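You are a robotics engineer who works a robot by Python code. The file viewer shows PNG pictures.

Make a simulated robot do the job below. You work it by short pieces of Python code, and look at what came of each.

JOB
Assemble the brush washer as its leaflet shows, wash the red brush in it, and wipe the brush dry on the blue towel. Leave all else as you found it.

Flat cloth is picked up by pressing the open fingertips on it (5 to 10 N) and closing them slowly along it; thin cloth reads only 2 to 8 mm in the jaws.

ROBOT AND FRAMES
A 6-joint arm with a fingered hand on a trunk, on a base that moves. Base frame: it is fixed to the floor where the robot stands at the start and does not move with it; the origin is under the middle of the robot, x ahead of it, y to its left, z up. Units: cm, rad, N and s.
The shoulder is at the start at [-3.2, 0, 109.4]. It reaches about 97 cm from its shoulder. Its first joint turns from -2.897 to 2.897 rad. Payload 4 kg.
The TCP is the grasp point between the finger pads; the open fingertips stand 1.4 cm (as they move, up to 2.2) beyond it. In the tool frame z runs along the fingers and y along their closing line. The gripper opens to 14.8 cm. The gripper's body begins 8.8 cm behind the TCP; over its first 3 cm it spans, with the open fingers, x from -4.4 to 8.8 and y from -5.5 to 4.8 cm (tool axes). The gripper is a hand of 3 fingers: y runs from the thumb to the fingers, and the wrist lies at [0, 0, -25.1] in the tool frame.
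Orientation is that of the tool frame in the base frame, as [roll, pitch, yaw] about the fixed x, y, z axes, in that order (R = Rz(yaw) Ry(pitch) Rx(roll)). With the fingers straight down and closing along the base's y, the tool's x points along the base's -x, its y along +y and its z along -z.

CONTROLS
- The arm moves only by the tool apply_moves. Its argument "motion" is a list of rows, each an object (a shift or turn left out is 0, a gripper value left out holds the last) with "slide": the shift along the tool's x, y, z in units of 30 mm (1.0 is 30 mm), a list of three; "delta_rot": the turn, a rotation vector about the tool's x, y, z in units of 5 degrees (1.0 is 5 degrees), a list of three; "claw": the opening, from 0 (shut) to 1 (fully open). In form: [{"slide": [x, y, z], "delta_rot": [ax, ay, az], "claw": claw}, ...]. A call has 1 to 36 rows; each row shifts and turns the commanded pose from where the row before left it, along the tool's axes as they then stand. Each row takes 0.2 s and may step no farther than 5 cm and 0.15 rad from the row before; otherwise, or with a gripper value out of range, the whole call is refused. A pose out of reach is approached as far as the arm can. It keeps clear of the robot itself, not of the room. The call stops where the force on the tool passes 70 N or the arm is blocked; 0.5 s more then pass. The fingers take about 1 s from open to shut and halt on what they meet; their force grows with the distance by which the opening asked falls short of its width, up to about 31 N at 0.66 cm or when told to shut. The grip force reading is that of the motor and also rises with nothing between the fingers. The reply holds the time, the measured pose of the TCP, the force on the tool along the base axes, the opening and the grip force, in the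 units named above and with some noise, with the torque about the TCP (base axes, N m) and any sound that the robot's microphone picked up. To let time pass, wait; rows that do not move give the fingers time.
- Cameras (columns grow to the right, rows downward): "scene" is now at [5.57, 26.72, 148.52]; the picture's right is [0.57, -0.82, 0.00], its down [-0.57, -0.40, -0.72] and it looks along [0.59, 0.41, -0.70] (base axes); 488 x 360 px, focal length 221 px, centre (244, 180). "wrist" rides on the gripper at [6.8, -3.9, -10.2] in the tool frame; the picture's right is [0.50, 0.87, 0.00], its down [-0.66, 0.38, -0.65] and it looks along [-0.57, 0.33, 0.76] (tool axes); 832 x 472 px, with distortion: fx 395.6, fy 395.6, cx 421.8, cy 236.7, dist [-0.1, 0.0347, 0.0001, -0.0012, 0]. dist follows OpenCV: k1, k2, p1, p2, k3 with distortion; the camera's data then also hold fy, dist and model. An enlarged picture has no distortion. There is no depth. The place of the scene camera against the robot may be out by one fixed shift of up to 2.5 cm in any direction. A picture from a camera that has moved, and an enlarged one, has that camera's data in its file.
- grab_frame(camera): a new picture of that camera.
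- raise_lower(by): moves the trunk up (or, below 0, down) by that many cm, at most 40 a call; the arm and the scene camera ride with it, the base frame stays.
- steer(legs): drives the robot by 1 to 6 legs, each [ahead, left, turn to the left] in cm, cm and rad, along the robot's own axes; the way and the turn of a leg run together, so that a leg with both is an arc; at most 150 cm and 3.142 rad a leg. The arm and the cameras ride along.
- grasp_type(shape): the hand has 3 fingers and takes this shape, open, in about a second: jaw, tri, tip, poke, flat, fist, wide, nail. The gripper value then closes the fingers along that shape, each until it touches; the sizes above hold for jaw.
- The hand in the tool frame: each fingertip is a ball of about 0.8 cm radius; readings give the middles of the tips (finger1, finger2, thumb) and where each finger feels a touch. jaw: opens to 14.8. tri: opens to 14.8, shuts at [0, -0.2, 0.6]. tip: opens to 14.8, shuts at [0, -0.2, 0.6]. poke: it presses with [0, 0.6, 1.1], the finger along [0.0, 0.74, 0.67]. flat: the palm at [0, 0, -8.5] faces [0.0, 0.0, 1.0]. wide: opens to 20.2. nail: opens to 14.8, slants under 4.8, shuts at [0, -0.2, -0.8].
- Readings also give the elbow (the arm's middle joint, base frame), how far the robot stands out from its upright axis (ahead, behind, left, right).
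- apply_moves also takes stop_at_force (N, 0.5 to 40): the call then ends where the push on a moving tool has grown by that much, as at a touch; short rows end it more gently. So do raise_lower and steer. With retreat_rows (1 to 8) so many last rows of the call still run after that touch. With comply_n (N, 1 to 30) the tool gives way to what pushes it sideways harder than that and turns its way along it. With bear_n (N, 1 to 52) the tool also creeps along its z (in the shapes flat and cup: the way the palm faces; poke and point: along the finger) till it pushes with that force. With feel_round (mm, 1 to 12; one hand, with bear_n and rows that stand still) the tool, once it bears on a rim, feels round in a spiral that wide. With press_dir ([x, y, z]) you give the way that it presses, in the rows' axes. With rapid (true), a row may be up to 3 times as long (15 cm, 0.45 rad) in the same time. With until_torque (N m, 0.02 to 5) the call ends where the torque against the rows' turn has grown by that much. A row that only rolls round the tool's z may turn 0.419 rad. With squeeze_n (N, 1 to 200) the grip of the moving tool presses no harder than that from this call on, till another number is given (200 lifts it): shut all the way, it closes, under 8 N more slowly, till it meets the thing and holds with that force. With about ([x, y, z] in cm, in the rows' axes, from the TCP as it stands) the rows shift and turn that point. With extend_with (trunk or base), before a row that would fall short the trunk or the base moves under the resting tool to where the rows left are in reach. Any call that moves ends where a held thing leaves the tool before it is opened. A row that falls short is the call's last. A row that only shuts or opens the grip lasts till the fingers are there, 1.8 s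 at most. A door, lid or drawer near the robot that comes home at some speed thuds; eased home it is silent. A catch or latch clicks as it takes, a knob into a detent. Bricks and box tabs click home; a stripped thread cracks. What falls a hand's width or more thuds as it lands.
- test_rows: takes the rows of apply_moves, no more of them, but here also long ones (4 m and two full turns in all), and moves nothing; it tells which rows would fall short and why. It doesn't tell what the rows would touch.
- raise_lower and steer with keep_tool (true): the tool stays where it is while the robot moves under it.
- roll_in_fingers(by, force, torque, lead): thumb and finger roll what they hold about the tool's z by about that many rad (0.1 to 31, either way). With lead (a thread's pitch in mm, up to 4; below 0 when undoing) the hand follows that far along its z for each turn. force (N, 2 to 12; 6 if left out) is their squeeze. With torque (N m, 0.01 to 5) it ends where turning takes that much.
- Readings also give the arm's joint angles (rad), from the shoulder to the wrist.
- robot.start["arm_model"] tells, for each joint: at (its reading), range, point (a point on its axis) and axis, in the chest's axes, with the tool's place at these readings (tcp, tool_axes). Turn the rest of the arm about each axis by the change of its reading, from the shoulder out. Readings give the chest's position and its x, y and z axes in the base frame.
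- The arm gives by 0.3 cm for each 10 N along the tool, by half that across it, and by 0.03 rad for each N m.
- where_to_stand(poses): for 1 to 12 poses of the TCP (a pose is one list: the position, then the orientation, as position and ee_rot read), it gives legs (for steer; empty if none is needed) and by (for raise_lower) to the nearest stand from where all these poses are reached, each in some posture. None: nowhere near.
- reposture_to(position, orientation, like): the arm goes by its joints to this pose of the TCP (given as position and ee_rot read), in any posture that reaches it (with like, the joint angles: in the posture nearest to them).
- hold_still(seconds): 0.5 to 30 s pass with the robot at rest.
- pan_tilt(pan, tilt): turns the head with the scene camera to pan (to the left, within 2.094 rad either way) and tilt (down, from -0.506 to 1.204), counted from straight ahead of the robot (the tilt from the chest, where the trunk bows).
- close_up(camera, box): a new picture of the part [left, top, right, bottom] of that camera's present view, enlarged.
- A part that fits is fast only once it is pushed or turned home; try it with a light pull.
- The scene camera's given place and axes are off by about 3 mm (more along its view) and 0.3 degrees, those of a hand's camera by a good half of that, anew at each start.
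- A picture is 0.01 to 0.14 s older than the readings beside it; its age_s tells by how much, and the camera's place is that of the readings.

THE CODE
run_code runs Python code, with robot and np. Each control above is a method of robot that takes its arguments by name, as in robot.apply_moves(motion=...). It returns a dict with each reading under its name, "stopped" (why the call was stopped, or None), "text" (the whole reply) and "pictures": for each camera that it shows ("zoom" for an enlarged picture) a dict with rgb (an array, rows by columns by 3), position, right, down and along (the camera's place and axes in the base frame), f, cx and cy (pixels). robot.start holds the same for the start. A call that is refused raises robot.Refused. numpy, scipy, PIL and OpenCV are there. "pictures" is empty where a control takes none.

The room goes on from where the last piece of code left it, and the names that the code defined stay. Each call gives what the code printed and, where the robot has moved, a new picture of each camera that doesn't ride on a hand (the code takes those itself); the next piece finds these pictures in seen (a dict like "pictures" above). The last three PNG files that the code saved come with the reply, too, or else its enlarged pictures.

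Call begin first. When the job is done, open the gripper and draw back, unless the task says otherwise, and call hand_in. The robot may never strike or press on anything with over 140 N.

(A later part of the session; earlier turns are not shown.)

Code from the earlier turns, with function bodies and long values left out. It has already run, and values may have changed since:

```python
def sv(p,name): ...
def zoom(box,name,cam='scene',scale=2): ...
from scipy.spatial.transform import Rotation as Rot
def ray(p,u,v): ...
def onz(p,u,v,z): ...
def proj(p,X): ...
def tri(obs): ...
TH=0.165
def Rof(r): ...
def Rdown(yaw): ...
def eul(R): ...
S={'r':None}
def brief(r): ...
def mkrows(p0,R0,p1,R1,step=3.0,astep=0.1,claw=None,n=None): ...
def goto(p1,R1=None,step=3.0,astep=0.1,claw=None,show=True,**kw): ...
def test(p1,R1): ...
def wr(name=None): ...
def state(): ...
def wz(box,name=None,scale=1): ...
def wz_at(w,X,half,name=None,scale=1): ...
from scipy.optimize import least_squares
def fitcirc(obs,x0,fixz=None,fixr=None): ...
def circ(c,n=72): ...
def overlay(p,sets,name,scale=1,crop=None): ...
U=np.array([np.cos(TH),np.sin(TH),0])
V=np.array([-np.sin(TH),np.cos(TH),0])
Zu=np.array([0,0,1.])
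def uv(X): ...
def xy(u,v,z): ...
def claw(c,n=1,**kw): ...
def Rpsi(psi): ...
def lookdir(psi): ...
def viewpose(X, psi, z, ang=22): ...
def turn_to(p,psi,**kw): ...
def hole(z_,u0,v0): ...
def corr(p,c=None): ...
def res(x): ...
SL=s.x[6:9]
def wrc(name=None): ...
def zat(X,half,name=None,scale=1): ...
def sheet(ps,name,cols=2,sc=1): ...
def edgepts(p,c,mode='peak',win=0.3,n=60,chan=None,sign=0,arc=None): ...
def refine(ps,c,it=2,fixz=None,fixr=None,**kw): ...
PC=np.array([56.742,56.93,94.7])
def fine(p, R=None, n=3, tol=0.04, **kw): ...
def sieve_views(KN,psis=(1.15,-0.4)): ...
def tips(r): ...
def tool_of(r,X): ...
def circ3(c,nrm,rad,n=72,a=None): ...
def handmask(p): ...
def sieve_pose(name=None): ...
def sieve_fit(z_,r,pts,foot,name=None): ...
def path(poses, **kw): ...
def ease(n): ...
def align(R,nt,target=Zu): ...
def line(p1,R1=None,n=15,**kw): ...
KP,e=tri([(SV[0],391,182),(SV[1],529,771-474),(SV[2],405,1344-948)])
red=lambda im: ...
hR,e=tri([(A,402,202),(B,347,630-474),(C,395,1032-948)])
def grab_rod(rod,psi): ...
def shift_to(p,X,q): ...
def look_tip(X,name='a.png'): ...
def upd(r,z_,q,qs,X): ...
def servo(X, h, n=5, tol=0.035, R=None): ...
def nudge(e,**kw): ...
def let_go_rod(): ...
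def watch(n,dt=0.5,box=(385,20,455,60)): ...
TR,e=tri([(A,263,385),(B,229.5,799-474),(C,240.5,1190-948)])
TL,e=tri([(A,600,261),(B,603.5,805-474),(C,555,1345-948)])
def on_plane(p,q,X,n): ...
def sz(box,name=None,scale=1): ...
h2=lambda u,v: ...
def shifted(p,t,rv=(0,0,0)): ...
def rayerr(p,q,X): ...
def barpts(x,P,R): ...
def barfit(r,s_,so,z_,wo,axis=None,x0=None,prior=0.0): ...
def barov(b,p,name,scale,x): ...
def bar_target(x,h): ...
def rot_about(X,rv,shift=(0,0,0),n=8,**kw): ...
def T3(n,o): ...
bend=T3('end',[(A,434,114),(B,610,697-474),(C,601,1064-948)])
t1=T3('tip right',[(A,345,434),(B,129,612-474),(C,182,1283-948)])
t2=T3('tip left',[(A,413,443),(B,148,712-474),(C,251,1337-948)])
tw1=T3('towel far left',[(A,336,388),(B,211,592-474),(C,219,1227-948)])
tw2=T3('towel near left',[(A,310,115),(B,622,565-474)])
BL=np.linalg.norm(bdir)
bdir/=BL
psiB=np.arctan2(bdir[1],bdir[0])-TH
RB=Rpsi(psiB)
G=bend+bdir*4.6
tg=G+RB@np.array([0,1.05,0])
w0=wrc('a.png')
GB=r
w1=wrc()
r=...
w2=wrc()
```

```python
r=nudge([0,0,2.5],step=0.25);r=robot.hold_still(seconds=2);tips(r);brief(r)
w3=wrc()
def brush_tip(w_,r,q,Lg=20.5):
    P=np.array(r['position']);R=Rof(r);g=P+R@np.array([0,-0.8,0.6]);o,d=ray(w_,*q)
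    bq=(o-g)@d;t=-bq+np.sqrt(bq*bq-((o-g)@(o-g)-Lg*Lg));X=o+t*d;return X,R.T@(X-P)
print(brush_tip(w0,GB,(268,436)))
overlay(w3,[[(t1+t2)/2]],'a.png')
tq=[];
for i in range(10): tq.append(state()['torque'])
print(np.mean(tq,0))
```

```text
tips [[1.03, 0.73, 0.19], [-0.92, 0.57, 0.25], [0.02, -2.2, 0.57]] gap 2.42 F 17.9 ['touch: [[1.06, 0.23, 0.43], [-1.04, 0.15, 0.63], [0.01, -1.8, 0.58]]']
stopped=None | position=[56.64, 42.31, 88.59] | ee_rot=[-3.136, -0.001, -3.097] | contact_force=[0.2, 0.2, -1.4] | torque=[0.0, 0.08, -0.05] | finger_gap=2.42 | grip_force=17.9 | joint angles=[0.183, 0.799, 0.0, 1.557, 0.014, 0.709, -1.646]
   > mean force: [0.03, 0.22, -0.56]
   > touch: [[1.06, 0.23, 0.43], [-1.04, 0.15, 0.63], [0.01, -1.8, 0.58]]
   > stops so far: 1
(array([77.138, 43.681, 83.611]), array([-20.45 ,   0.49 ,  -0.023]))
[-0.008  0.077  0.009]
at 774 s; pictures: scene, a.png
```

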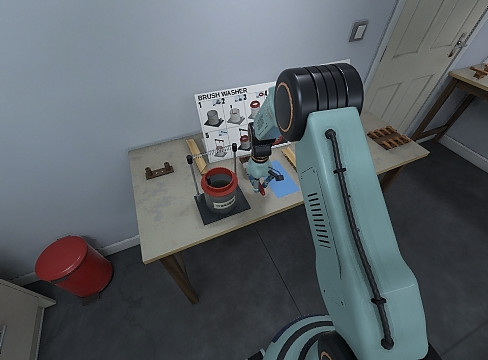

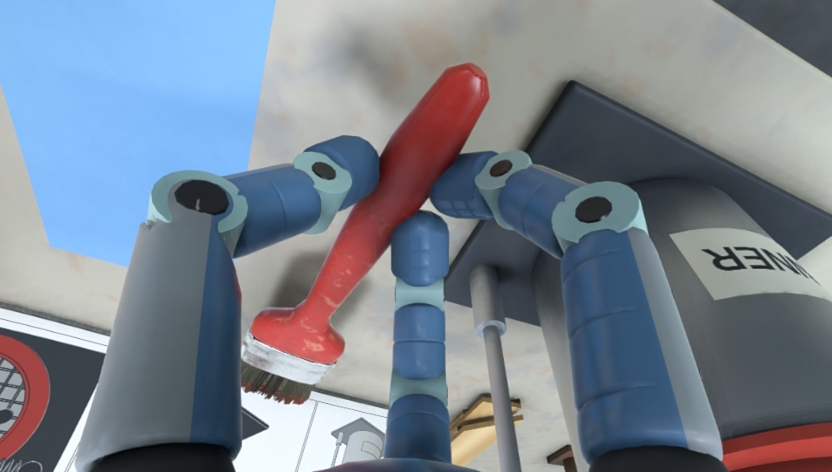

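```python
AM=robot.start['arm_model'];qa=np.array(AM['at']);QL=np.array(AM['range'])
def FK(q,r):
    T=np.eye(4);pts=[]
    for i in range(7):
        a=np.array(AM['axis'][i],float);pt=np.array(AM['point'][i],float);pts.append((T@np.r_[pt,1])[:3])
        if np.linalg.norm(a)<.5: continue
        Q=Rot.from_rotvec(a/np.linalg.norm(a)*(q[i]-qa[i])).as_matrix();M=np.eye(4);M[:3,:3]=Q;M[:3,3]=pt-Q@pt;T=T@M
    C=np.array(r['chest axes']).T;c0=np.array(r['chest position'])
    return c0+C@(T@np.r_[AM['tcp'],1])[:3],C@T[:3,:3]@np.array(AM['tool_axes']).T,np.array([c0+C@p for p in pts])
def IK(p,R,q0,r):
    def f(x):
        P,Q,_=FK(x,r);return np.r_[(P-p)/10,Rot.from_matrix(Q.T@R).as_rotvec(),x[2]]
    s=least_squares(f,q0);return s.x,s.cost
r=state();print(FK(r['joint angles'],r)[:2],r['position'],Rof(r))
def Rwash(az,tilt=0.0):
    z=np.cos(az)*U+np.sin(az)*V;x=Zu;R=np.stack([x,np.cross(z,x),z],1)
    return R@Rot.from_rotvec([0,tilt,0]).as_matrix()
def slerp(R0,R1,t,sign=None):
    rv=Rot.from_matrix(R0.T@R1).as_rotvec()
    if sign is not None and np.sign(rv[2])!=sign: rv=rv-2*np.pi*rv/np.linalg.norm(rv)
    return R0@Rot.from_rotvec(rv*t).as_matrix()
R0=Rof(r);R1=Rwash(np.radians(30))
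q=np.array(r['joint angles'])
for t in np.linspace(0,1,11):
    Rt=slerp(R0,R1,t,1);p=xy(58,22,104+t*16);q,c=IK(p,Rt,q,r);P,Q,pts=FK(q,r)
    print(round(t,1),q,'%.0e'%c,'head',uv(p-20.5*Rt[:,0]),'wrist',uv(pts[5]),'elbow',uv(pts[3]))
for p in [xy(64.5,46,120),xy(64.5,46,105)]:
    q,c=IK(p,R1,q,r);P,Q,pts=FK(q,r);print(q,c,uv(pts[5]),uv(pts[3]))
```

```text
(array([56.668, 42.266, 88.483]), array([[-0.999, -0.043, -0.001],
       [-0.043,  0.999, -0.005],
       [ 0.002, -0.005, -1.   ]])) [56.64, 42.31, 88.59] [[-0.999 -0.045 -0.001]
 [-0.045  0.999 -0.006]
 [ 0.001 -0.006 -1.   ]]
0.0 [ 0.395  0.52  -0.     1.571  0.03   0.977 -1.865] 9e-21 head [ 78.352  19.538 103.98 ] wrist [ 58.04   22.135 129.072] elbow [ 29.851  34.516 145.227]
0.1 [ 0.471  0.571 -0.     1.447  0.21   1.169 -1.834] 6e-30 head [ 77.527  15.972 103.988] wrist [ 58.577  17.293 130.22 ] elbow [ 30.413  32.301 144.02 ]
0.2 [ 0.546  0.622 -0.     1.353  0.372  1.333 -1.759] 9e-30 head [ 76.018  12.987 103.412] wrist [ 58.19   12.613 130.448] elbow [ 30.713  30.003 142.755]
0.3 [ 0.617  0.664  0.     1.299  0.532  1.46  -1.66 ] 3e-29 head [ 73.933  10.797 102.406] wrist [ 56.906   8.432 129.855] elbow [ 30.605  27.853 141.682]
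0.4 [ 0.682  0.691 -0.     1.294  0.694  1.545 -1.548] 6e-30 head [ 71.423   9.562 101.161] wrist [ 54.819   5.051 128.599] elbow [ 30.062  26.061 141.031]
0.5 [ 0.74   0.697  0.     1.341  0.859  1.592 -1.438] 2e-30 head [68.669  9.37  99.879] wrist [ 52.078   2.716 126.887] elbow [ 29.159  24.771 140.927]
0.6 [ 0.79   0.684  0.     1.433  1.026  1.608 -1.337] 2e-30 head [65.868 10.234 98.771] wrist [ 48.881   1.593 124.956] elbow [ 28.021  24.053 141.364]
0.7 [ 0.829  0.654 -0.     1.559  1.196  1.604 -1.245] 5e-30 head [63.224 12.093 98.03 ] wrist [ 45.46    1.765 123.063] elbow [ 26.776  23.932 142.255]
0.8 [ 0.857  0.609  0.     1.707  1.372  1.586 -1.161] 2e-30 head [60.927 14.813 97.826] wrist [ 42.06    3.218 121.458] elbow [ 25.518  24.421 143.495]
0.9 [ 0.869  0.55  -0.     1.868  1.557  1.558 -1.077] 3e-30 head [59.143 18.196 98.288] wrist [ 38.927   5.848 120.373] elbow [ 24.294  25.554 144.998]
1.0 [ 0.861  0.476 -0.     2.031  1.757  1.52  -0.987] 1e-30 head [58.  22.  99.5] wrist [ 36.288   9.465 120.001] elbow [ 23.081  27.395 146.703]
[ 0.262  0.323  0.     2.284  2.304  1.268 -1.222] 4.8082268063801805e-26 [ 42.788  33.465 120.002] [ 24.925  38.945 149.324]
[ 0.254  0.743 -0.     2.235  2.36   1.523 -1.495] 1.3653449977034412e-21 [ 42.788  33.465 105.002] [ 36.393  35.85  139.095]
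at 775 s; pictures: scene
```

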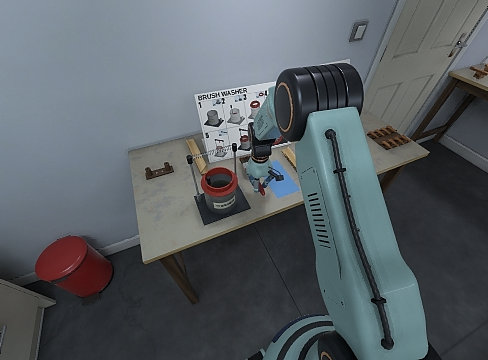

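```python
r=line(xy(60,24,96),R0,n=16);tips(r)
poses=[(xy(60,24-1*t,96+17*t**1.15),slerp(R0,R1,t,1)) for t in ease(60)]
r=path(poses[:30]);tips(r);w_=wrc('a.png')
if r['finger_gap']>1.5 and not r['stopped']:
    r=path(poses[30:]);tips(r)
r=state();brief(r);w_=wrc('b.png')
```

```text
tips [[1.03, 0.73, 0.19], [-0.92, 0.57, 0.25], [0.02, -2.2, 0.57]] gap 2.42 F 17.9 ['touch: [[1.04, 0.22, 0.35], [-1.0, 0.21, 0.73], [0.05, -1.85, 0.57]]']
   tips [[1.03, 0.73, 0.19], [-0.92, 0.57, 0.25], [0.02, -2.2, 0.57]] gap 2.43 F 17.6 ['touch: [[1.04, 0.12, 0.35], [-0.89, 0.09, 0.73], [0.06, -1.82, 0.53]]']
   tips [[1.03, 0.73, 0.19], [-0.92, 0.57, 0.25], [0.02, -2.2, 0.57]] gap 2.45 F 18.0 ['touch: [[1.01, 0.13, 0.42], [-0.99, 0.18, 0.72], [-0.07, -1.79, 0.57]]']
stopped=None | position=[55.45, 32.63, 113.02] | ee_rot=[-2.062, -1.57, -0.393] | contact_force=[0.1, 0.4, -0.8] | torque=[-0.01, 0.04, 0.02] | finger_gap=2.45 | grip_force=18.4 | joint angles=[0.801, 0.637, 0.0, 2.016, 1.819, 1.517, -1.134]
   > mean force: [-0.09, -0.4, -0.62]
   > touch: [[0.95, 0.12, 0.42], [-1.0, 0.18, 0.67], [-0.01, -1.74, 0.56]]
   > stops so far: 1
at 793 s; pictures: scene, a.png, b.png
```

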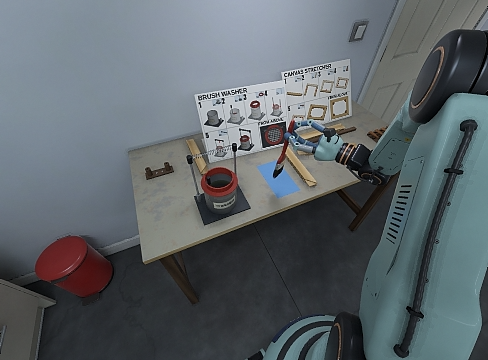

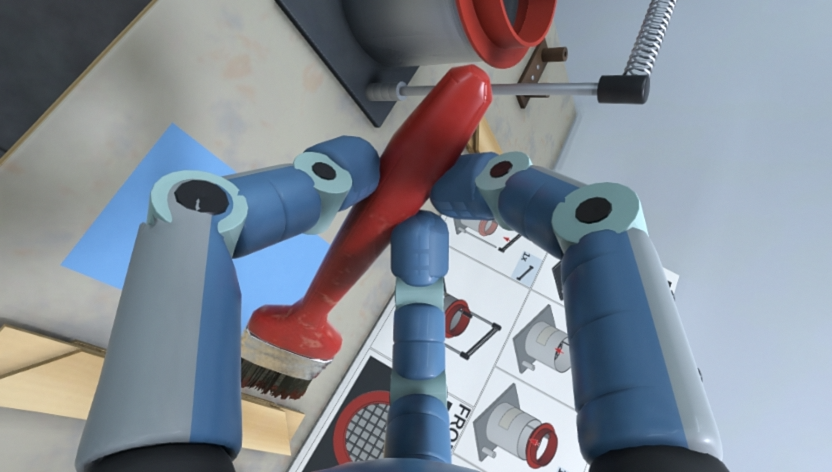

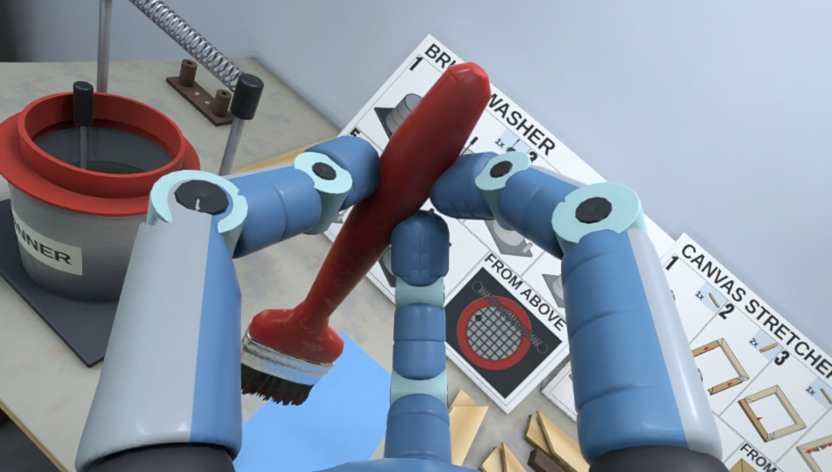

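```python
print(Rot.from_matrix(FK(r['joint angles'],r)[1].T@Rof(r)).as_rotvec(),Rot.from_matrix(R1.T@Rof(r)).as_rotvec())
zb=corr(wz([190,290,400,420],'a.png'))
sb=sz([240,110,350,191],'b.png',2)
sw_=sz([180,135,262,225],'c.png',2)
```

```text
[ 0.002  0.001 -0.002] [-0.002 -0.     0.001]
at 793 s; pictures: a.png, b.png, c.png
```

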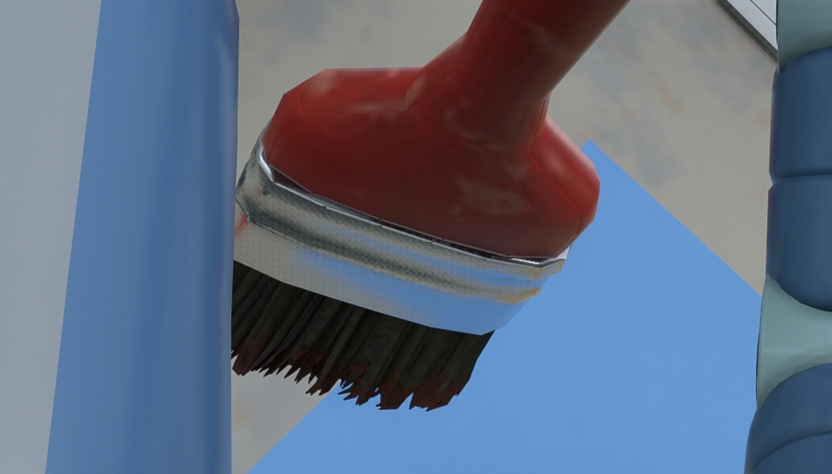

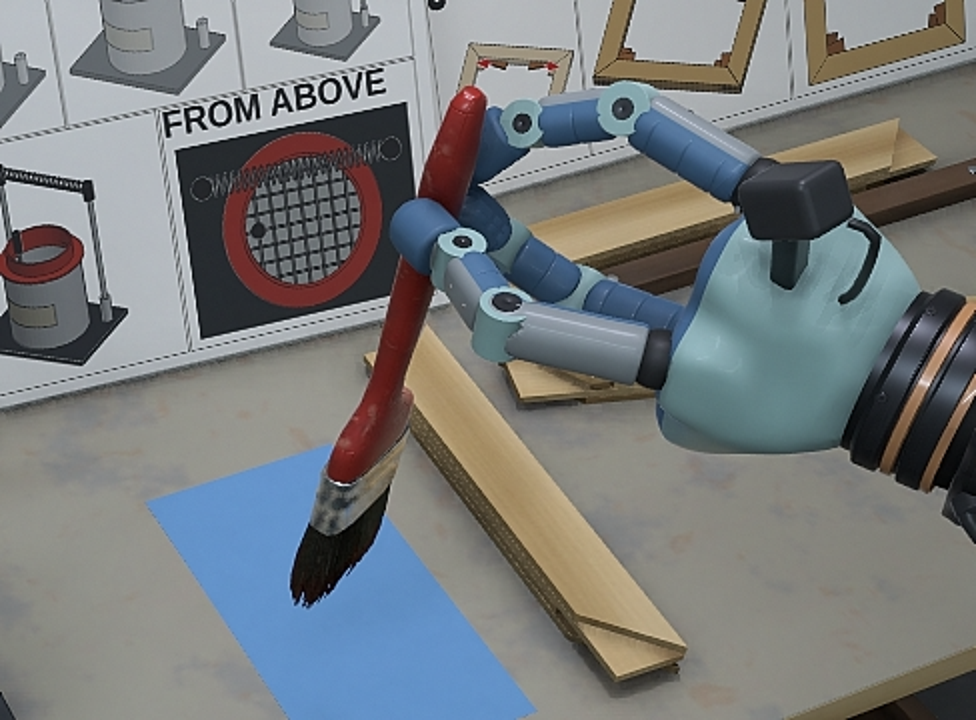

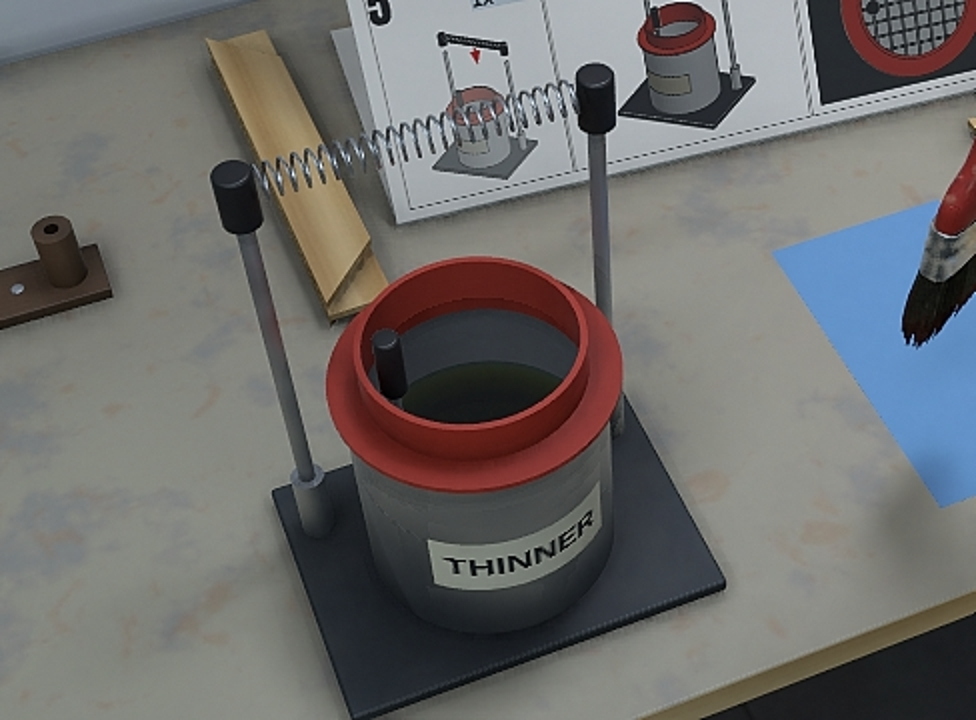

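```python
known=[(sw_,(231,173),np.array([TL[0],TL[1],106.3])),(sw_,(595,75),np.array([TR[0],TR[1],106.3])),(sw_,(386,339),KP),(sw_,(773,253),tw1),(sw_,(941,507),tw2),(sw_,(51,229),hR),(sw_,(306,478),SL)]
def f(x): return np.r_[np.concatenate([rayerr(shifted(p,x[:3],x[3:]),h2(*q),X)/0.1 for p,q,X in known]),x[:3]/1.5,x[3:]/0.005]
s=least_squares(f,np.zeros(6));SCAL=s.x;print(SCAL,np.abs(s.fun[:-6]).max()*0.1)
sc=lambda p:shifted(p,SCAL[:3],SCAL[3:])
tipc,e=tri([(sc(sb),*h2(334,570)),(zb,345,380)]);print(uv(tipc),e,tool_of(r,tipc))
endc,e=tri([(sc(sb),*h2(471,92)),(w_,470,68)]);print(uv(endc),e,tool_of(r,endc))
ferr,e=tri([(sc(sb),*h2(367,458)),(zb,418,205)]);print(uv(ferr),e,tool_of(r,ferr))
c1,e=tri([(sc(sb),*h2(372,540)),(zb,450,395)]);print('right corner',e,tool_of(r,c1))
print(np.linalg.norm(tipc-endc))
```

```text
[ 0.725 -1.324 -0.44  -0.    -0.001  0.003] 0.12056241663843537
[62.517 24.34  91.934] [0.11 0.11] [-21.084   0.148   2.769]
[ 59.791  24.168 117.527] [0.053 0.053] [ 4.506 -1.079  0.311]
[61.299 24.636 99.932] [0.003 0.003] [-13.088  -0.722   1.858]
right corner [0.132 0.132] [-20.214   2.026   2.297]
25.73777280110036
at 793 s; pictures: none, as the robot has not moved
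```

```python
tip_t=np.array([-20.6,-0.3,2.6]);RW=Rwash(np.radians(30))
def wpose(du,dv,z,R=None):
    R=RW if R is None else R
    X=PC+U*du+V*dv;X[2]=z;return X-R@tip_t
line(wpose(-4,-22,100.5),RW,n=10)
line(wpose(-3,-0.5,100.5),RW,n=20,stop_at_force=4)
r=line(wpose(-0.4,-0.5,100.0),RW,n=8,stop_at_force=3);r=state();brief(r);tips(r)
w_=wrc('a.png');s_=sz([180,105,290,225],'b.png',2)
```

```text
stopped=None | position=[54.81, 54.57, 120.47] | ee_rot=[-2.652, -1.57, 0.195] | contact_force=[0.7, 0.9, -1.6] | torque=[0.0, -0.01, 0.03] | finger_gap=2.33 | grip_force=18.3 | joint angles=[0.305, 0.291, 0.0, 2.321, 2.267, 1.285, -1.211]
   > mean force: [0.37, 0.08, -0.54]
   > touch: [[0.3, 0.6, 0.54], [-0.47, 0.45, 0.49], [0.0, -1.63, 0.52]]
   > stops so far: 1
   tips [[0.48, 0.86, 0.12], [-0.67, 0.86, 0.13], [-0.04, -2.01, 0.5]] gap 2.33 F 18.3 ['touch: [[0.3, 0.6, 0.54], [-0.47, 0.45, 0.49], [0.0, -1.63, 0.52]]']
at 808 s; pictures: scene, a.png, b.png
```

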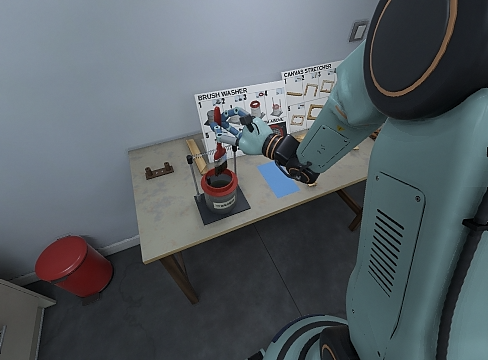

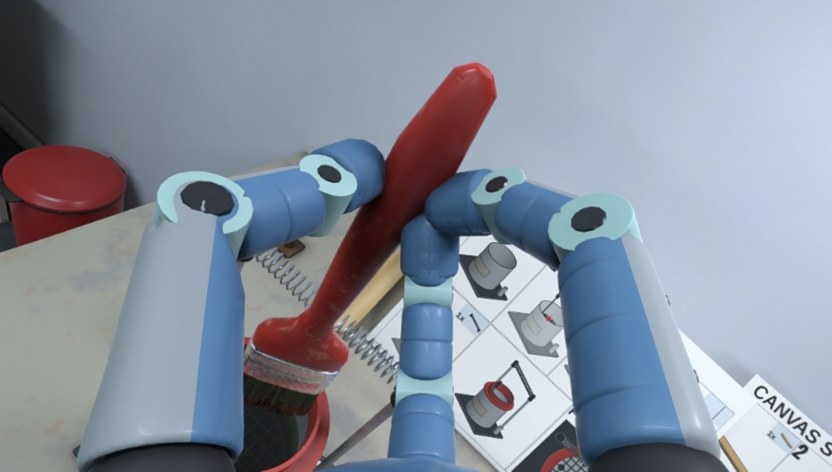

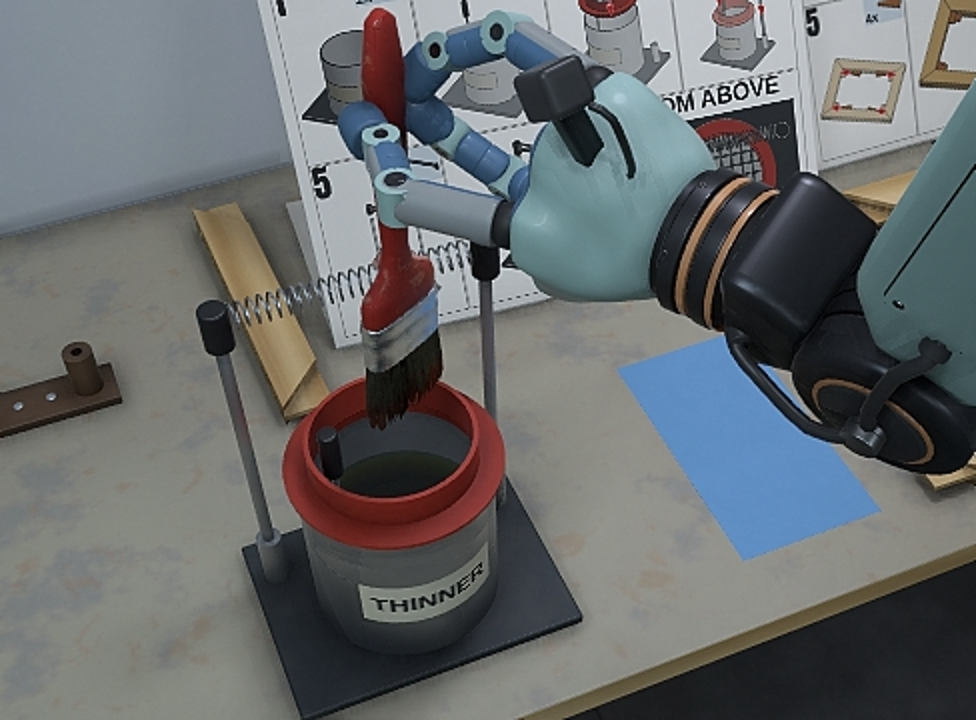

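```python
tip_t=np.array([-20.6,-0.1,2.1])
r=line(wpose(-0.1,-0.5,93),RW,n=10,stop_at_force=3);tips(r)
if not r['stopped']:
    r=line(wpose(0.1,-0.3,87),RW,n=10,stop_at_force=3);tips(r)
    w1=wrc('a.png')
    if not r['stopped']:
        r=nudge([0,0,-2.6],step=0.15,stop_at_force=2.0);brief(r)
r=state();brief(r);tips(r)
w_=wrc('a.png');s_=sz([180,125,290,225],'b.png',2)
```

```text
tips [[0.48, 0.86, 0.12], [-0.67, 0.86, 0.13], [-0.04, -2.01, 0.5]] gap 2.33 F 18.3 ['touch: [[0.34, 0.62, 0.42], [-0.5, 0.5, 0.51], [0.01, -1.57, 0.49]]']
   tips [[0.48, 0.86, 0.12], [-0.67, 0.86, 0.13], [-0.04, -2.01, 0.5]] gap 2.33 F 18.1 ['touch: [[0.28, 0.63, 0.55], [-0.55, 0.51, 0.51], [-0.05, -1.51, 0.56]]']
stopped=stopped in row 15: the force on the tool changed by as much as was asked; the commanded pose now lies on the row's line, as far along as the tool got | position=[55.5, 55.18, 105.9] | ee_rot=[-1.826, -1.569, -0.622] | contact_force=[-0.2, -1.3, 1.1] | torque=[0.04, -0.04, -0.01] | finger_gap=2.33 | grip_force=17.7 | joint angles=[0.281, 0.717, 0.0, 2.257, 2.328, 1.524, -1.487]
   > touch: [[0.24, 0.59, 0.52], [-0.5, 0.49, 0.49], [0.03, -1.5, 0.56]]
   > joints allow a turn about the tool's z of: [4.363, -1.396]
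   > stops so far: 1
   > stopped in row 15: the force on the tool changed by as much as was asked; the commanded pose now lies on the row's line, as far along as the tool got
stopped=None | position=[55.51, 55.19, 105.91] | ee_rot=[-1.964, -1.568, -0.483] | contact_force=[1.3, 0.6, 1.2] | torque=[0.04, 0.01, -0.03] | finger_gap=2.33 | grip_force=17.7 | joint angles=[0.281, 0.717, 0.0, 2.257, 2.328, 1.524, -1.487]
   > mean force: [-0.21, -0.73, 0.79]
   > touch: [[0.3, 0.57, 0.47], [-0.49, 0.46, 0.48], [-0.06, -1.53, 0.56]]
   > stops so far: 1
   tips [[0.48, 0.86, 0.12], [-0.67, 0.86, 0.13], [-0.04, -2.01, 0.5]] gap 2.33 F 17.7 ['touch: [[0.3, 0.57, 0.47], [-0.49, 0.46, 0.48], [-0.06, -1.53, 0.56]]']
at 820 s; pictures: scene, a.png, b.png
```

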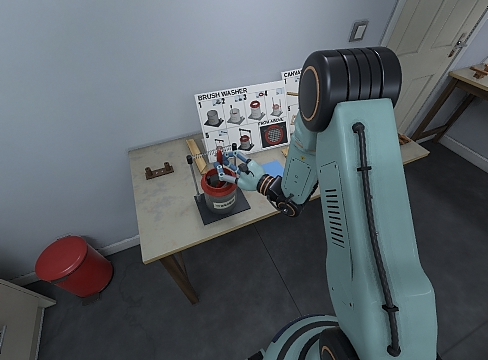

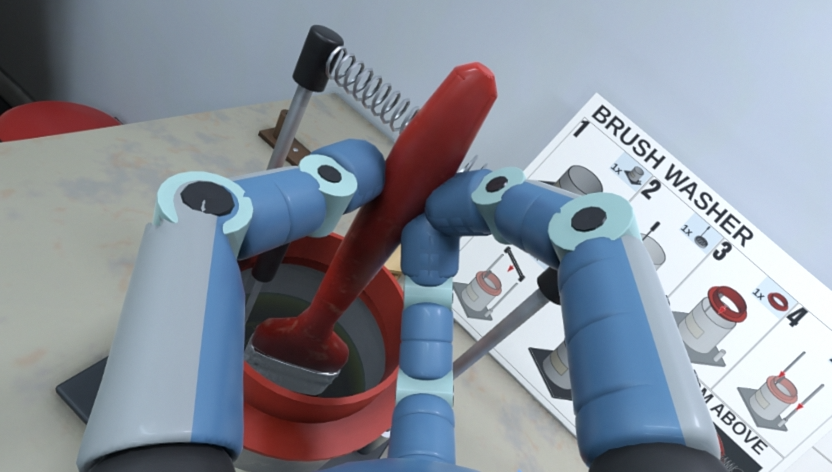

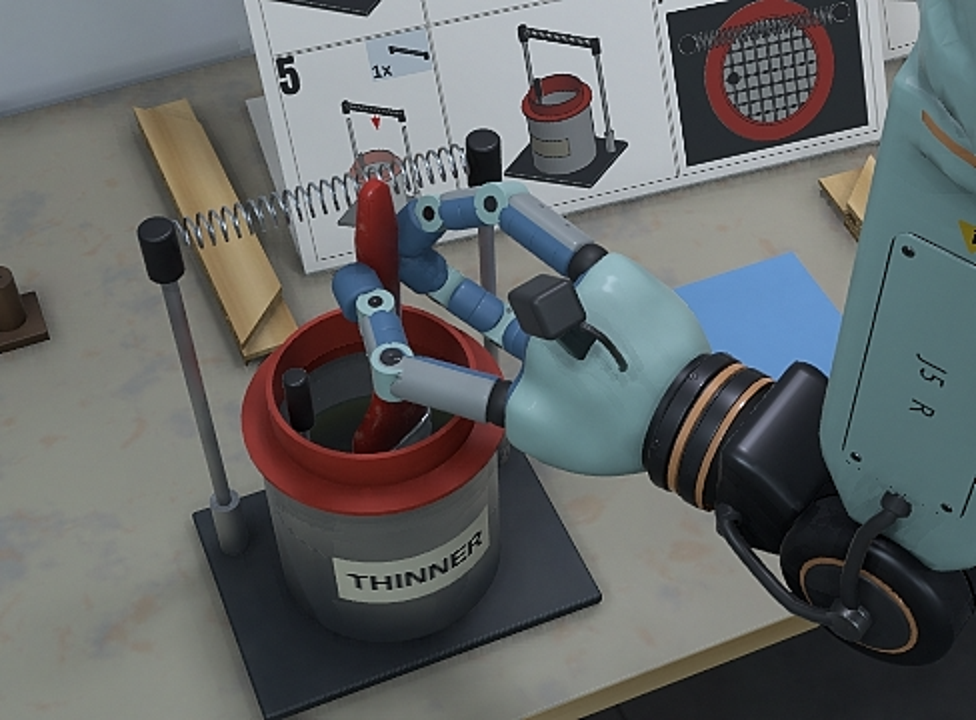

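```python
def head_pic(): return wz([215,255,415,415])
ims=[head_pic()]
def strokes(vec_t,n,**kw):
    rows=[{'slide':list(map(float,np.array(vec_t)/n/3))}]*n
    r=robot.apply_moves(motion=rows,**kw);S['r']=r;return r
for v_,n in [([0,1.1,0],4),([0,-2.2,0],7),([0,1.1,0],4)]:
    r=strokes(v_,n,bear_n=1.5,press_dir=[-1,0,0]);print(r['stopped'],uv(r['position']),r['contact_force'],r['torque']);tips(r);ims.append(head_pic())
print(r['text'])
sheet(ims,'a.png',2,0.75)
```

```text
None [ 64.29   44.302 105.75 ] [-0.5, -0.8, 3.0] [0.11, 0.04, -0.01]
   tips [[0.48, 0.86, 0.12], [-0.67, 0.86, 0.13], [-0.04, -2.01, 0.5]] gap 2.33 F 17.8 ['touch: [[0.25, 0.58, 0.39], [-0.46, 0.48, 0.5], [0.04, -1.54, 0.49]]']
None [ 63.127  46.148 105.92 ] [0.4, -0.4, 0.2] [0.0, -0.01, -0.02]
   tips [[0.48, 0.86, 0.12], [-0.56, 0.97, 0.15], [-0.04, -2.01, 0.5]] gap 2.3 F 18.3 ['touch: [[0.3, 0.56, 0.35], [-0.39, 0.64, 0.52], [-0.02, -1.47, 0.53]]']
None [ 63.678  45.316 105.87 ] [0.7, 0.0, 0.9] [0.1, 0.04, 0.01]
   tips [[0.48, 0.86, 0.12], [-0.76, 0.91, 0.2], [-0.04, -2.01, 0.5]] gap 2.3 F 17.8 ['touch: [[0.3, 0.59, 0.41], [-0.42, 0.58, 0.53], [0.02, -1.51, 0.52]]']
time_s: 823.9
position: [55.37, 55.16, 105.87]
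ee_rot: [-1.744, -1.566, -0.702]
contact_force: [0.7, 0.0, 0.9]
torque: [0.1, 0.04, 0.01]
finger_gap: 2.3
grip_force: 17.8
shape: tri
fingertips: [[0.48, 0.86, 0.12], [-0.76, 0.91, 0.2], [-0.04, -2.01, 0.5]]
touch: [[0.3, 0.59, 0.41], [-0.42, 0.58, 0.53], [0.02, -1.51, 0.52]]
joint angles: [0.281, 0.719, 0.0, 2.255, 2.328, 1.524, -1.487]
elbow: [29.18, 40.5, 139.7]
joints allow a turn about the tool's z of: [4.363, -1.396]
trunk travel left (down, up): [-31.1, 0.6]
robot x, y, heading: [1.31, 44.09, 0.158]
stands out: [57.4, 26.0, 35.6, 26.0]
chest position: [-2.81, 43.16, 116.56]
chest axes: [[0.9839, 0.1601, -0.0792], [-0.1605, 0.987, 0.0001], [0.0782, 0.0127, 0.9969]]
head pan, tilt: [-0.401, 0.85]
stops so far: 1
at 824 s; pictures: scene, a.png
```

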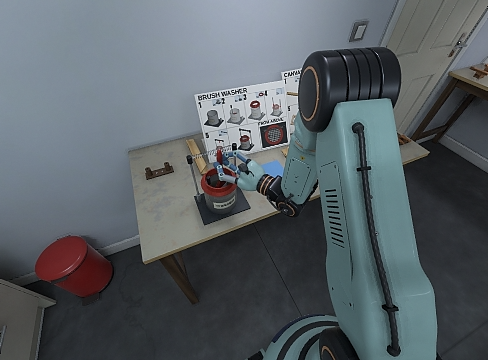

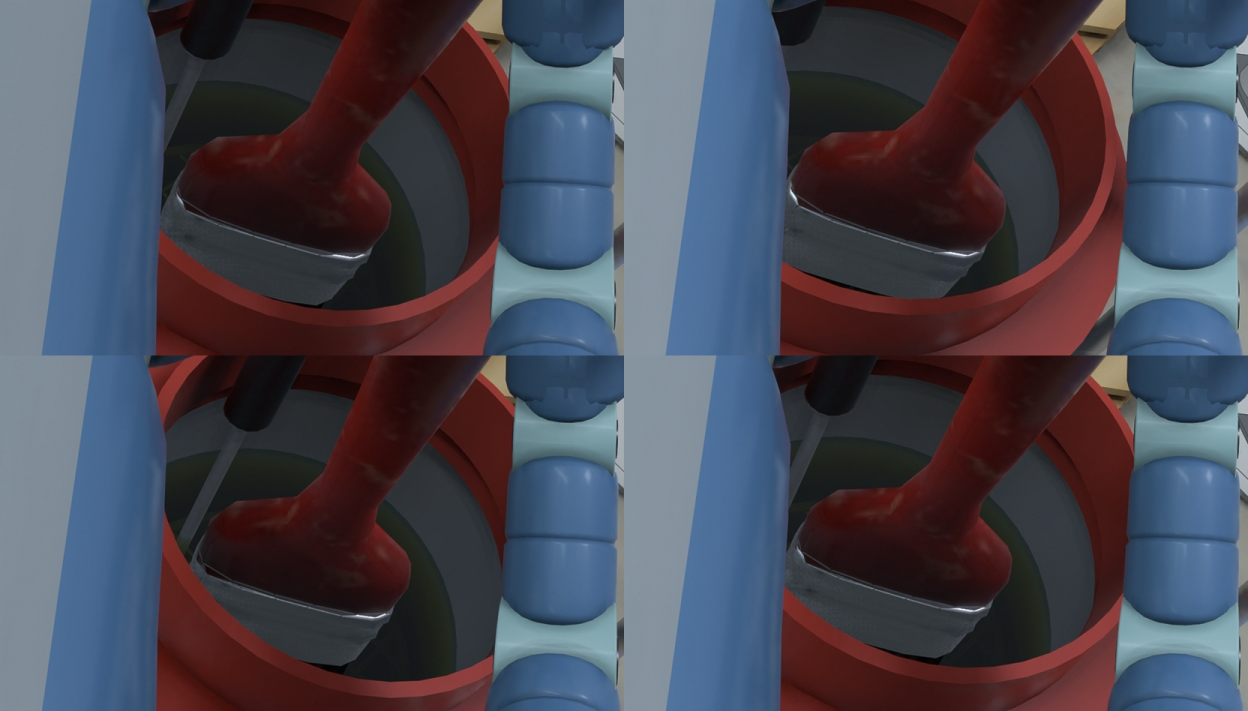

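```python
def scrub(axis,amp,cycles,N,step=0.5):
    a=np.array(axis,float);rows=[]
    def seg(d):
        n=max(1,int(round(abs(d)/step)));return [{'slide':list(map(float,a*d/n/3))}]*n
    for c in range(cycles):
        rows=seg(amp)+seg(-2*amp)+seg(amp)
        r=robot.apply_moves(motion=rows,bear_n=N,press_dir=[-1,0,0]);S['r']=r
        if r['stopped'] or r['finger_gap']<1.8: brief(r);break
    print(uv(r['position']),r['contact_force'],r['torque']);tips(r);return r
r=strokes([0,-0.25,0],2,bear_n=1.5,press_dir=[-1,0,0])
ims=[]
for k in range(2):
    r=scrub([0,1,0],1.8,3,1.5);ims.append(head_pic())
    if r['stopped']: break
r=strokes([0,1.8,0],4,bear_n=1.5,press_dir=[-1,0,0]);ims.append(head_pic());print(r['contact_force'])
r=strokes([0,-3.6,0],7,bear_n=1.5,press_dir=[-1,0,0]);ims.append(head_pic());print(r['contact_force'])
r=strokes([0,1.8,0],4,bear_n=1.5,press_dir=[-1,0,0]);tips(r)
sheet(ims,'a.png',2,0.75);wr('b.png')
```

```text
[ 63.762  45.393 105.75 ] [-0.5, -0.2, 0.8] [0.05, 0.04, 0.02]
   tips [[0.48, 0.86, 0.12], [-0.57, 0.95, 0.13], [-0.04, -2.01, 0.5]] gap 2.27 F 17.9 ['touch: [[0.32, 0.6, 0.5], [-0.41, 0.61, 0.55], [0.04, -1.51, 0.51]]']
[ 63.847  45.298 105.79 ] [-0.4, 0.0, 1.7] [0.06, 0.05, 0.0]
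   tips [[0.51, 0.88, 0.24], [-0.57, 0.95, 0.13], [-0.04, -2.01, 0.5]] gap 2.24 F 17.7 ['touch: [[0.32, 0.63, 0.46], -, [-0.07, -1.46, 0.49]]']
[-0.7, -0.2, 2.4]
[0.4, 0.8, 0.2]
   tips [[0.51, 0.89, 0.25], [-0.61, 0.82, 0.14], [-0.04, -2.01, 0.5]] gap 2.23 F 18.1 ['touch: [[0.32, 0.55, 0.51], -, [-0.02, -1.52, 0.43]]']
at 849 s; pictures: scene, a.png, b.png
```

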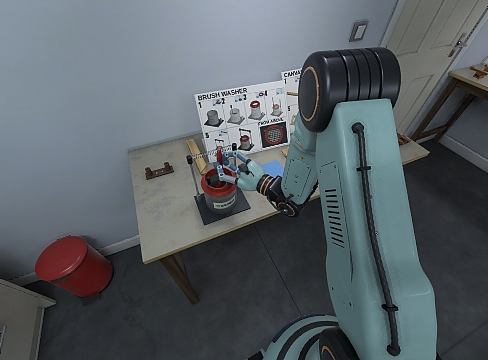

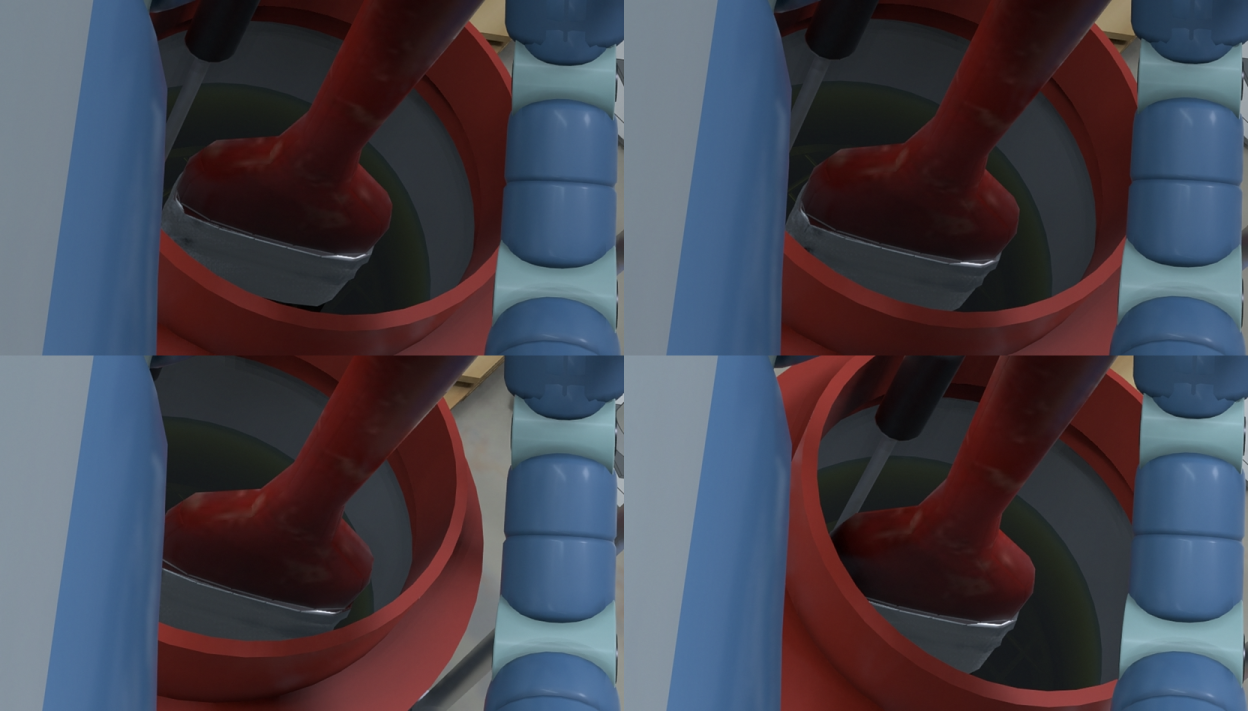

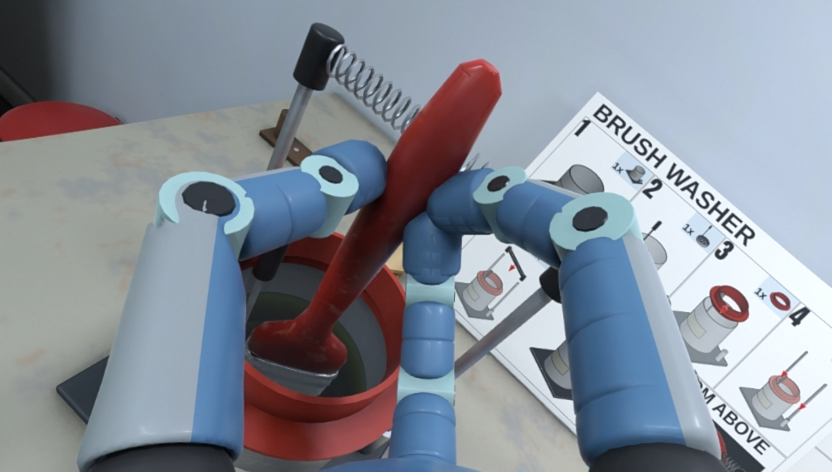

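```python
ims=[]
r=scrub([0,1,0],1.8,4,1.0);ims.append(head_pic())
r=strokes([0,0,1.0],3,bear_n=1.0,press_dir=[-1,0,0]);ims.append(head_pic());print(r['contact_force'])
r=strokes([0,0,-2.4],6,bear_n=1.0,press_dir=[-1,0,0]);ims.append(head_pic());print(r['contact_force'])
r=strokes([0,0,1.4],4,bear_n=1.0,press_dir=[-1,0,0]);tips(r)
for i in range(4):
    nudge([0,0,1.2],step=0.6)
    r=nudge([0,0,-1.6],step=0.25,stop_at_force=3);print(r['position'][2],r['contact_force'],end=' ')
tips(r);ims.append(head_pic())
sheet(ims,'a.png',2,0.75);wr('b.png')
```

```text
[ 63.762  45.089 105.73 ] [-0.2, -0.5, 0.2] [0.0, 0.05, 0.0]
   tips [[0.65, 1.03, 0.27], [-0.51, 0.99, 0.22], [-0.06, -1.95, 0.53]] gap 2.18 F 18.1 ['touch: [[0.2, 0.65, 0.77], [-0.3, 0.67, 0.69], [0.03, -1.42, 0.56]]']
[-0.6, 0.2, 2.0]
[-0.5, -0.9, -0.4]
   tips [[0.65, 1.03, 0.27], [-0.51, 0.99, 0.22], [-0.06, -1.95, 0.53]] gap 2.18 F 18.2 ['touch: [[0.35, 0.66, 0.74], [-0.27, 0.76, 0.68], [0.0, -1.37, 0.57]]']
105.67 [0.8, 0.3, 1.5] 105.71 [0.1, -0.3, 1.4] 105.64 [-0.1, 0.1, 0.8] 105.78 [0.3, 0.4, 1.6]    tips [[0.65, 1.03, 0.27], [-0.51, 0.99, 0.22], [-0.06, -1.95, 0.53]] gap 2.18 F 17.9 ['touch: [[0.37, 0.67, 0.62], [-0.22, 0.68, 0.64], [-0.01, -1.44, 0.57]]']
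at 877 s; pictures: scene, a.png, b.png
```

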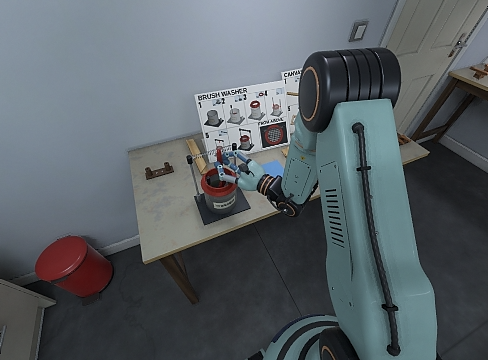

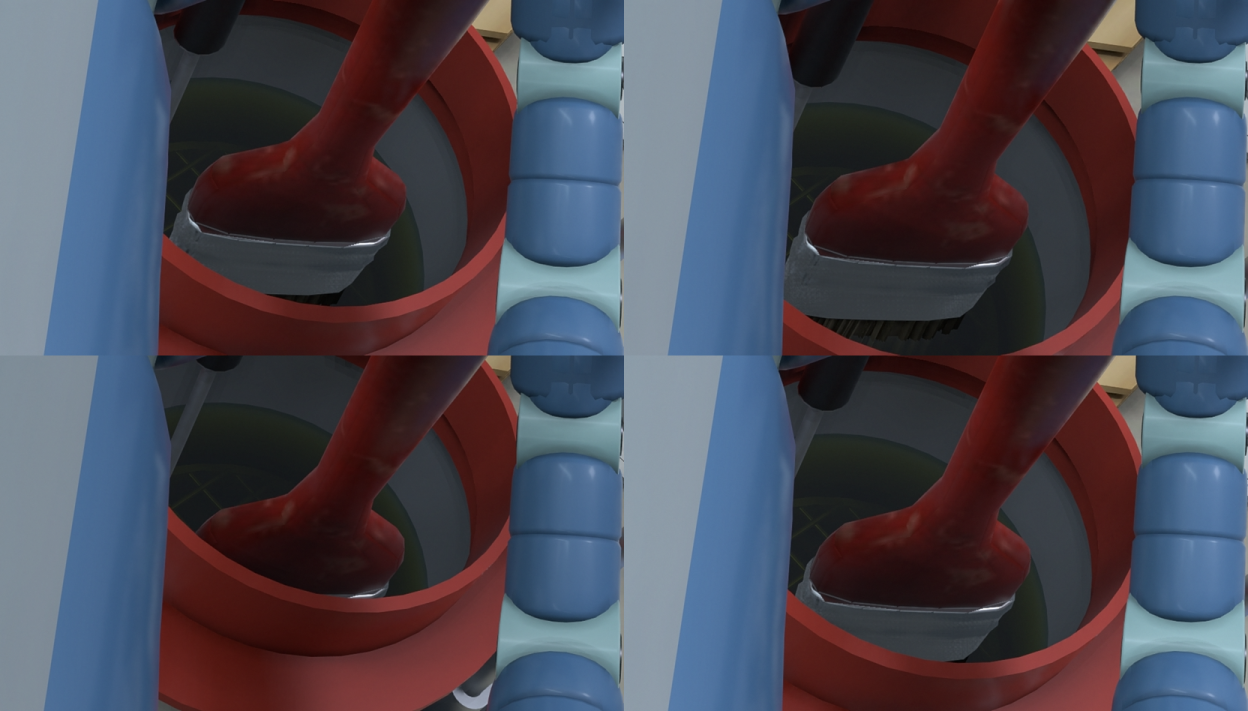

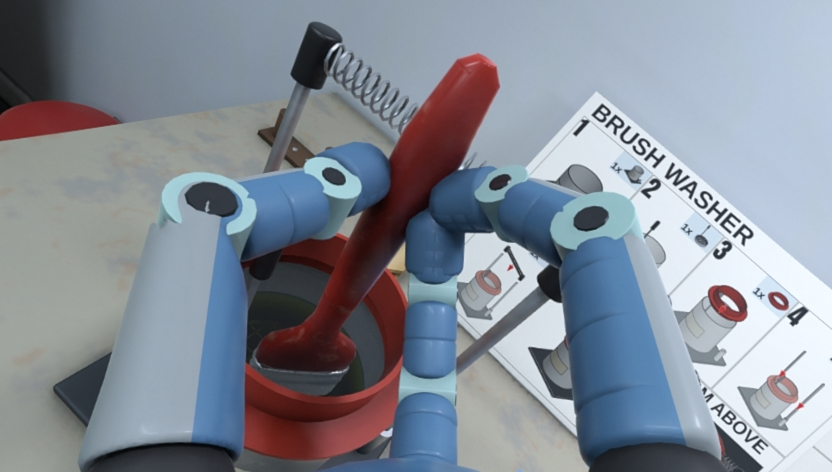

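```python
nudge([0,0,0.7],step=0.35);ims=[head_pic()]
for c in range(4):
    r=robot.apply_moves(motion=[{'slide':[0,0.5/3,0]}]*2+[{'slide':[0,-0.6/3,0]}]*4+[{'slide':[0,0.7/3,0]}]*2,stop_at_force=4);S['r']=r
tips(r);ims.append(head_pic())
r=robot.hold_still(seconds=10);tips(r);ims.append(head_pic())
r=robot.hold_still(seconds=15);tips(r);ims.append(head_pic());brief(r)
sheet(ims,'a.png',2,0.75);wz([300,40,540,290],'b.png')
```

```text
tips [[0.65, 1.03, 0.27], [-0.51, 0.99, 0.22], [-0.06, -1.95, 0.53]] gap 2.18 F 18.2 ['touch: [[0.3, 0.61, 0.76], [-0.31, 0.62, 0.67], [0.0, -1.4, 0.58]]']
   tips [[0.65, 1.03, 0.27], [-0.51, 0.99, 0.22], [-0.06, -1.95, 0.53]] gap 2.18 F 18.2 ['touch: [[0.28, 0.72, 0.72], [-0.29, 0.73, 0.74], [0.05, -1.41, 0.5]]']
   tips [[0.65, 1.03, 0.27], [-0.51, 0.99, 0.22], [-0.06, -1.95, 0.53]] gap 2.18 F 18.2 ['touch: [[0.33, 0.7, 0.74], [-0.38, 0.74, 0.75], [0.07, -1.4, 0.59]]']
stopped=None | position=[55.64, 55.1, 106.45] | ee_rot=[-2.221, -1.57, -0.229] | contact_force=[-0.3, -0.5, -0.8] | torque=[-0.03, 0.04, -0.02] | finger_gap=2.18 | grip_force=18.2 | joint angles=[0.283, 0.7, 0.0, 2.258, 2.327, 1.513, -1.477]
   > mean force: [0.05, -0.03, -0.51]
   > touch: [[0.33, 0.7, 0.74], [-0.38, 0.74, 0.75], [0.07, -1.4, 0.59]]
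   > stops so far: 1
at 912 s; pictures: scene, a.png, b.png
```

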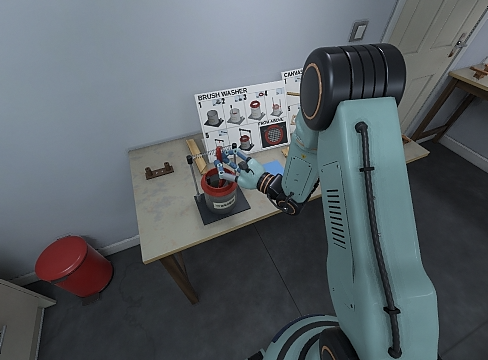

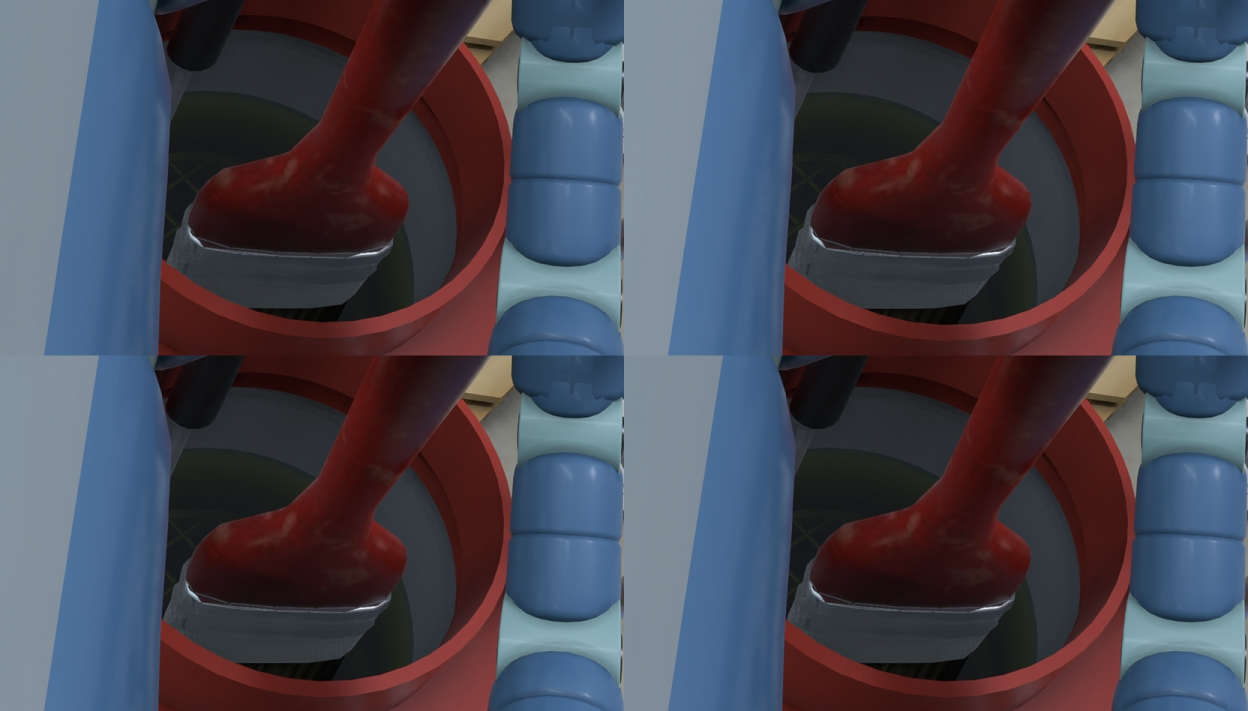

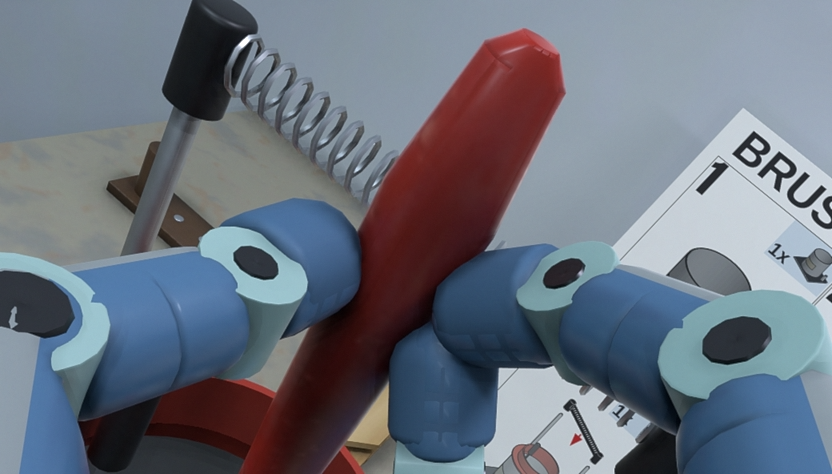

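```python
tip_t=np.array([-20.4,0.45,1.45])
line(wpose(-0.4,-0.7,87),RW,n=4,stop_at_force=3)
r=line(wpose(-0.6,-0.7,98.5),RW,n=16,stop_at_force=3);r=state();tips(r)
zb=corr(wz([205,300,395,425],'a.png'));sb=sz([185,135,255,200],'b.png',2)
```

```text
tips [[0.65, 1.03, 0.27], [-0.51, 0.99, 0.22], [-0.06, -1.95, 0.53]] gap 2.18 F 18.4 ['touch: [[0.33, 0.71, 0.61], [-0.29, 0.73, 0.65], [0.04, -1.43, 0.6]]']
at 920 s; pictures: scene, a.png, b.png
```

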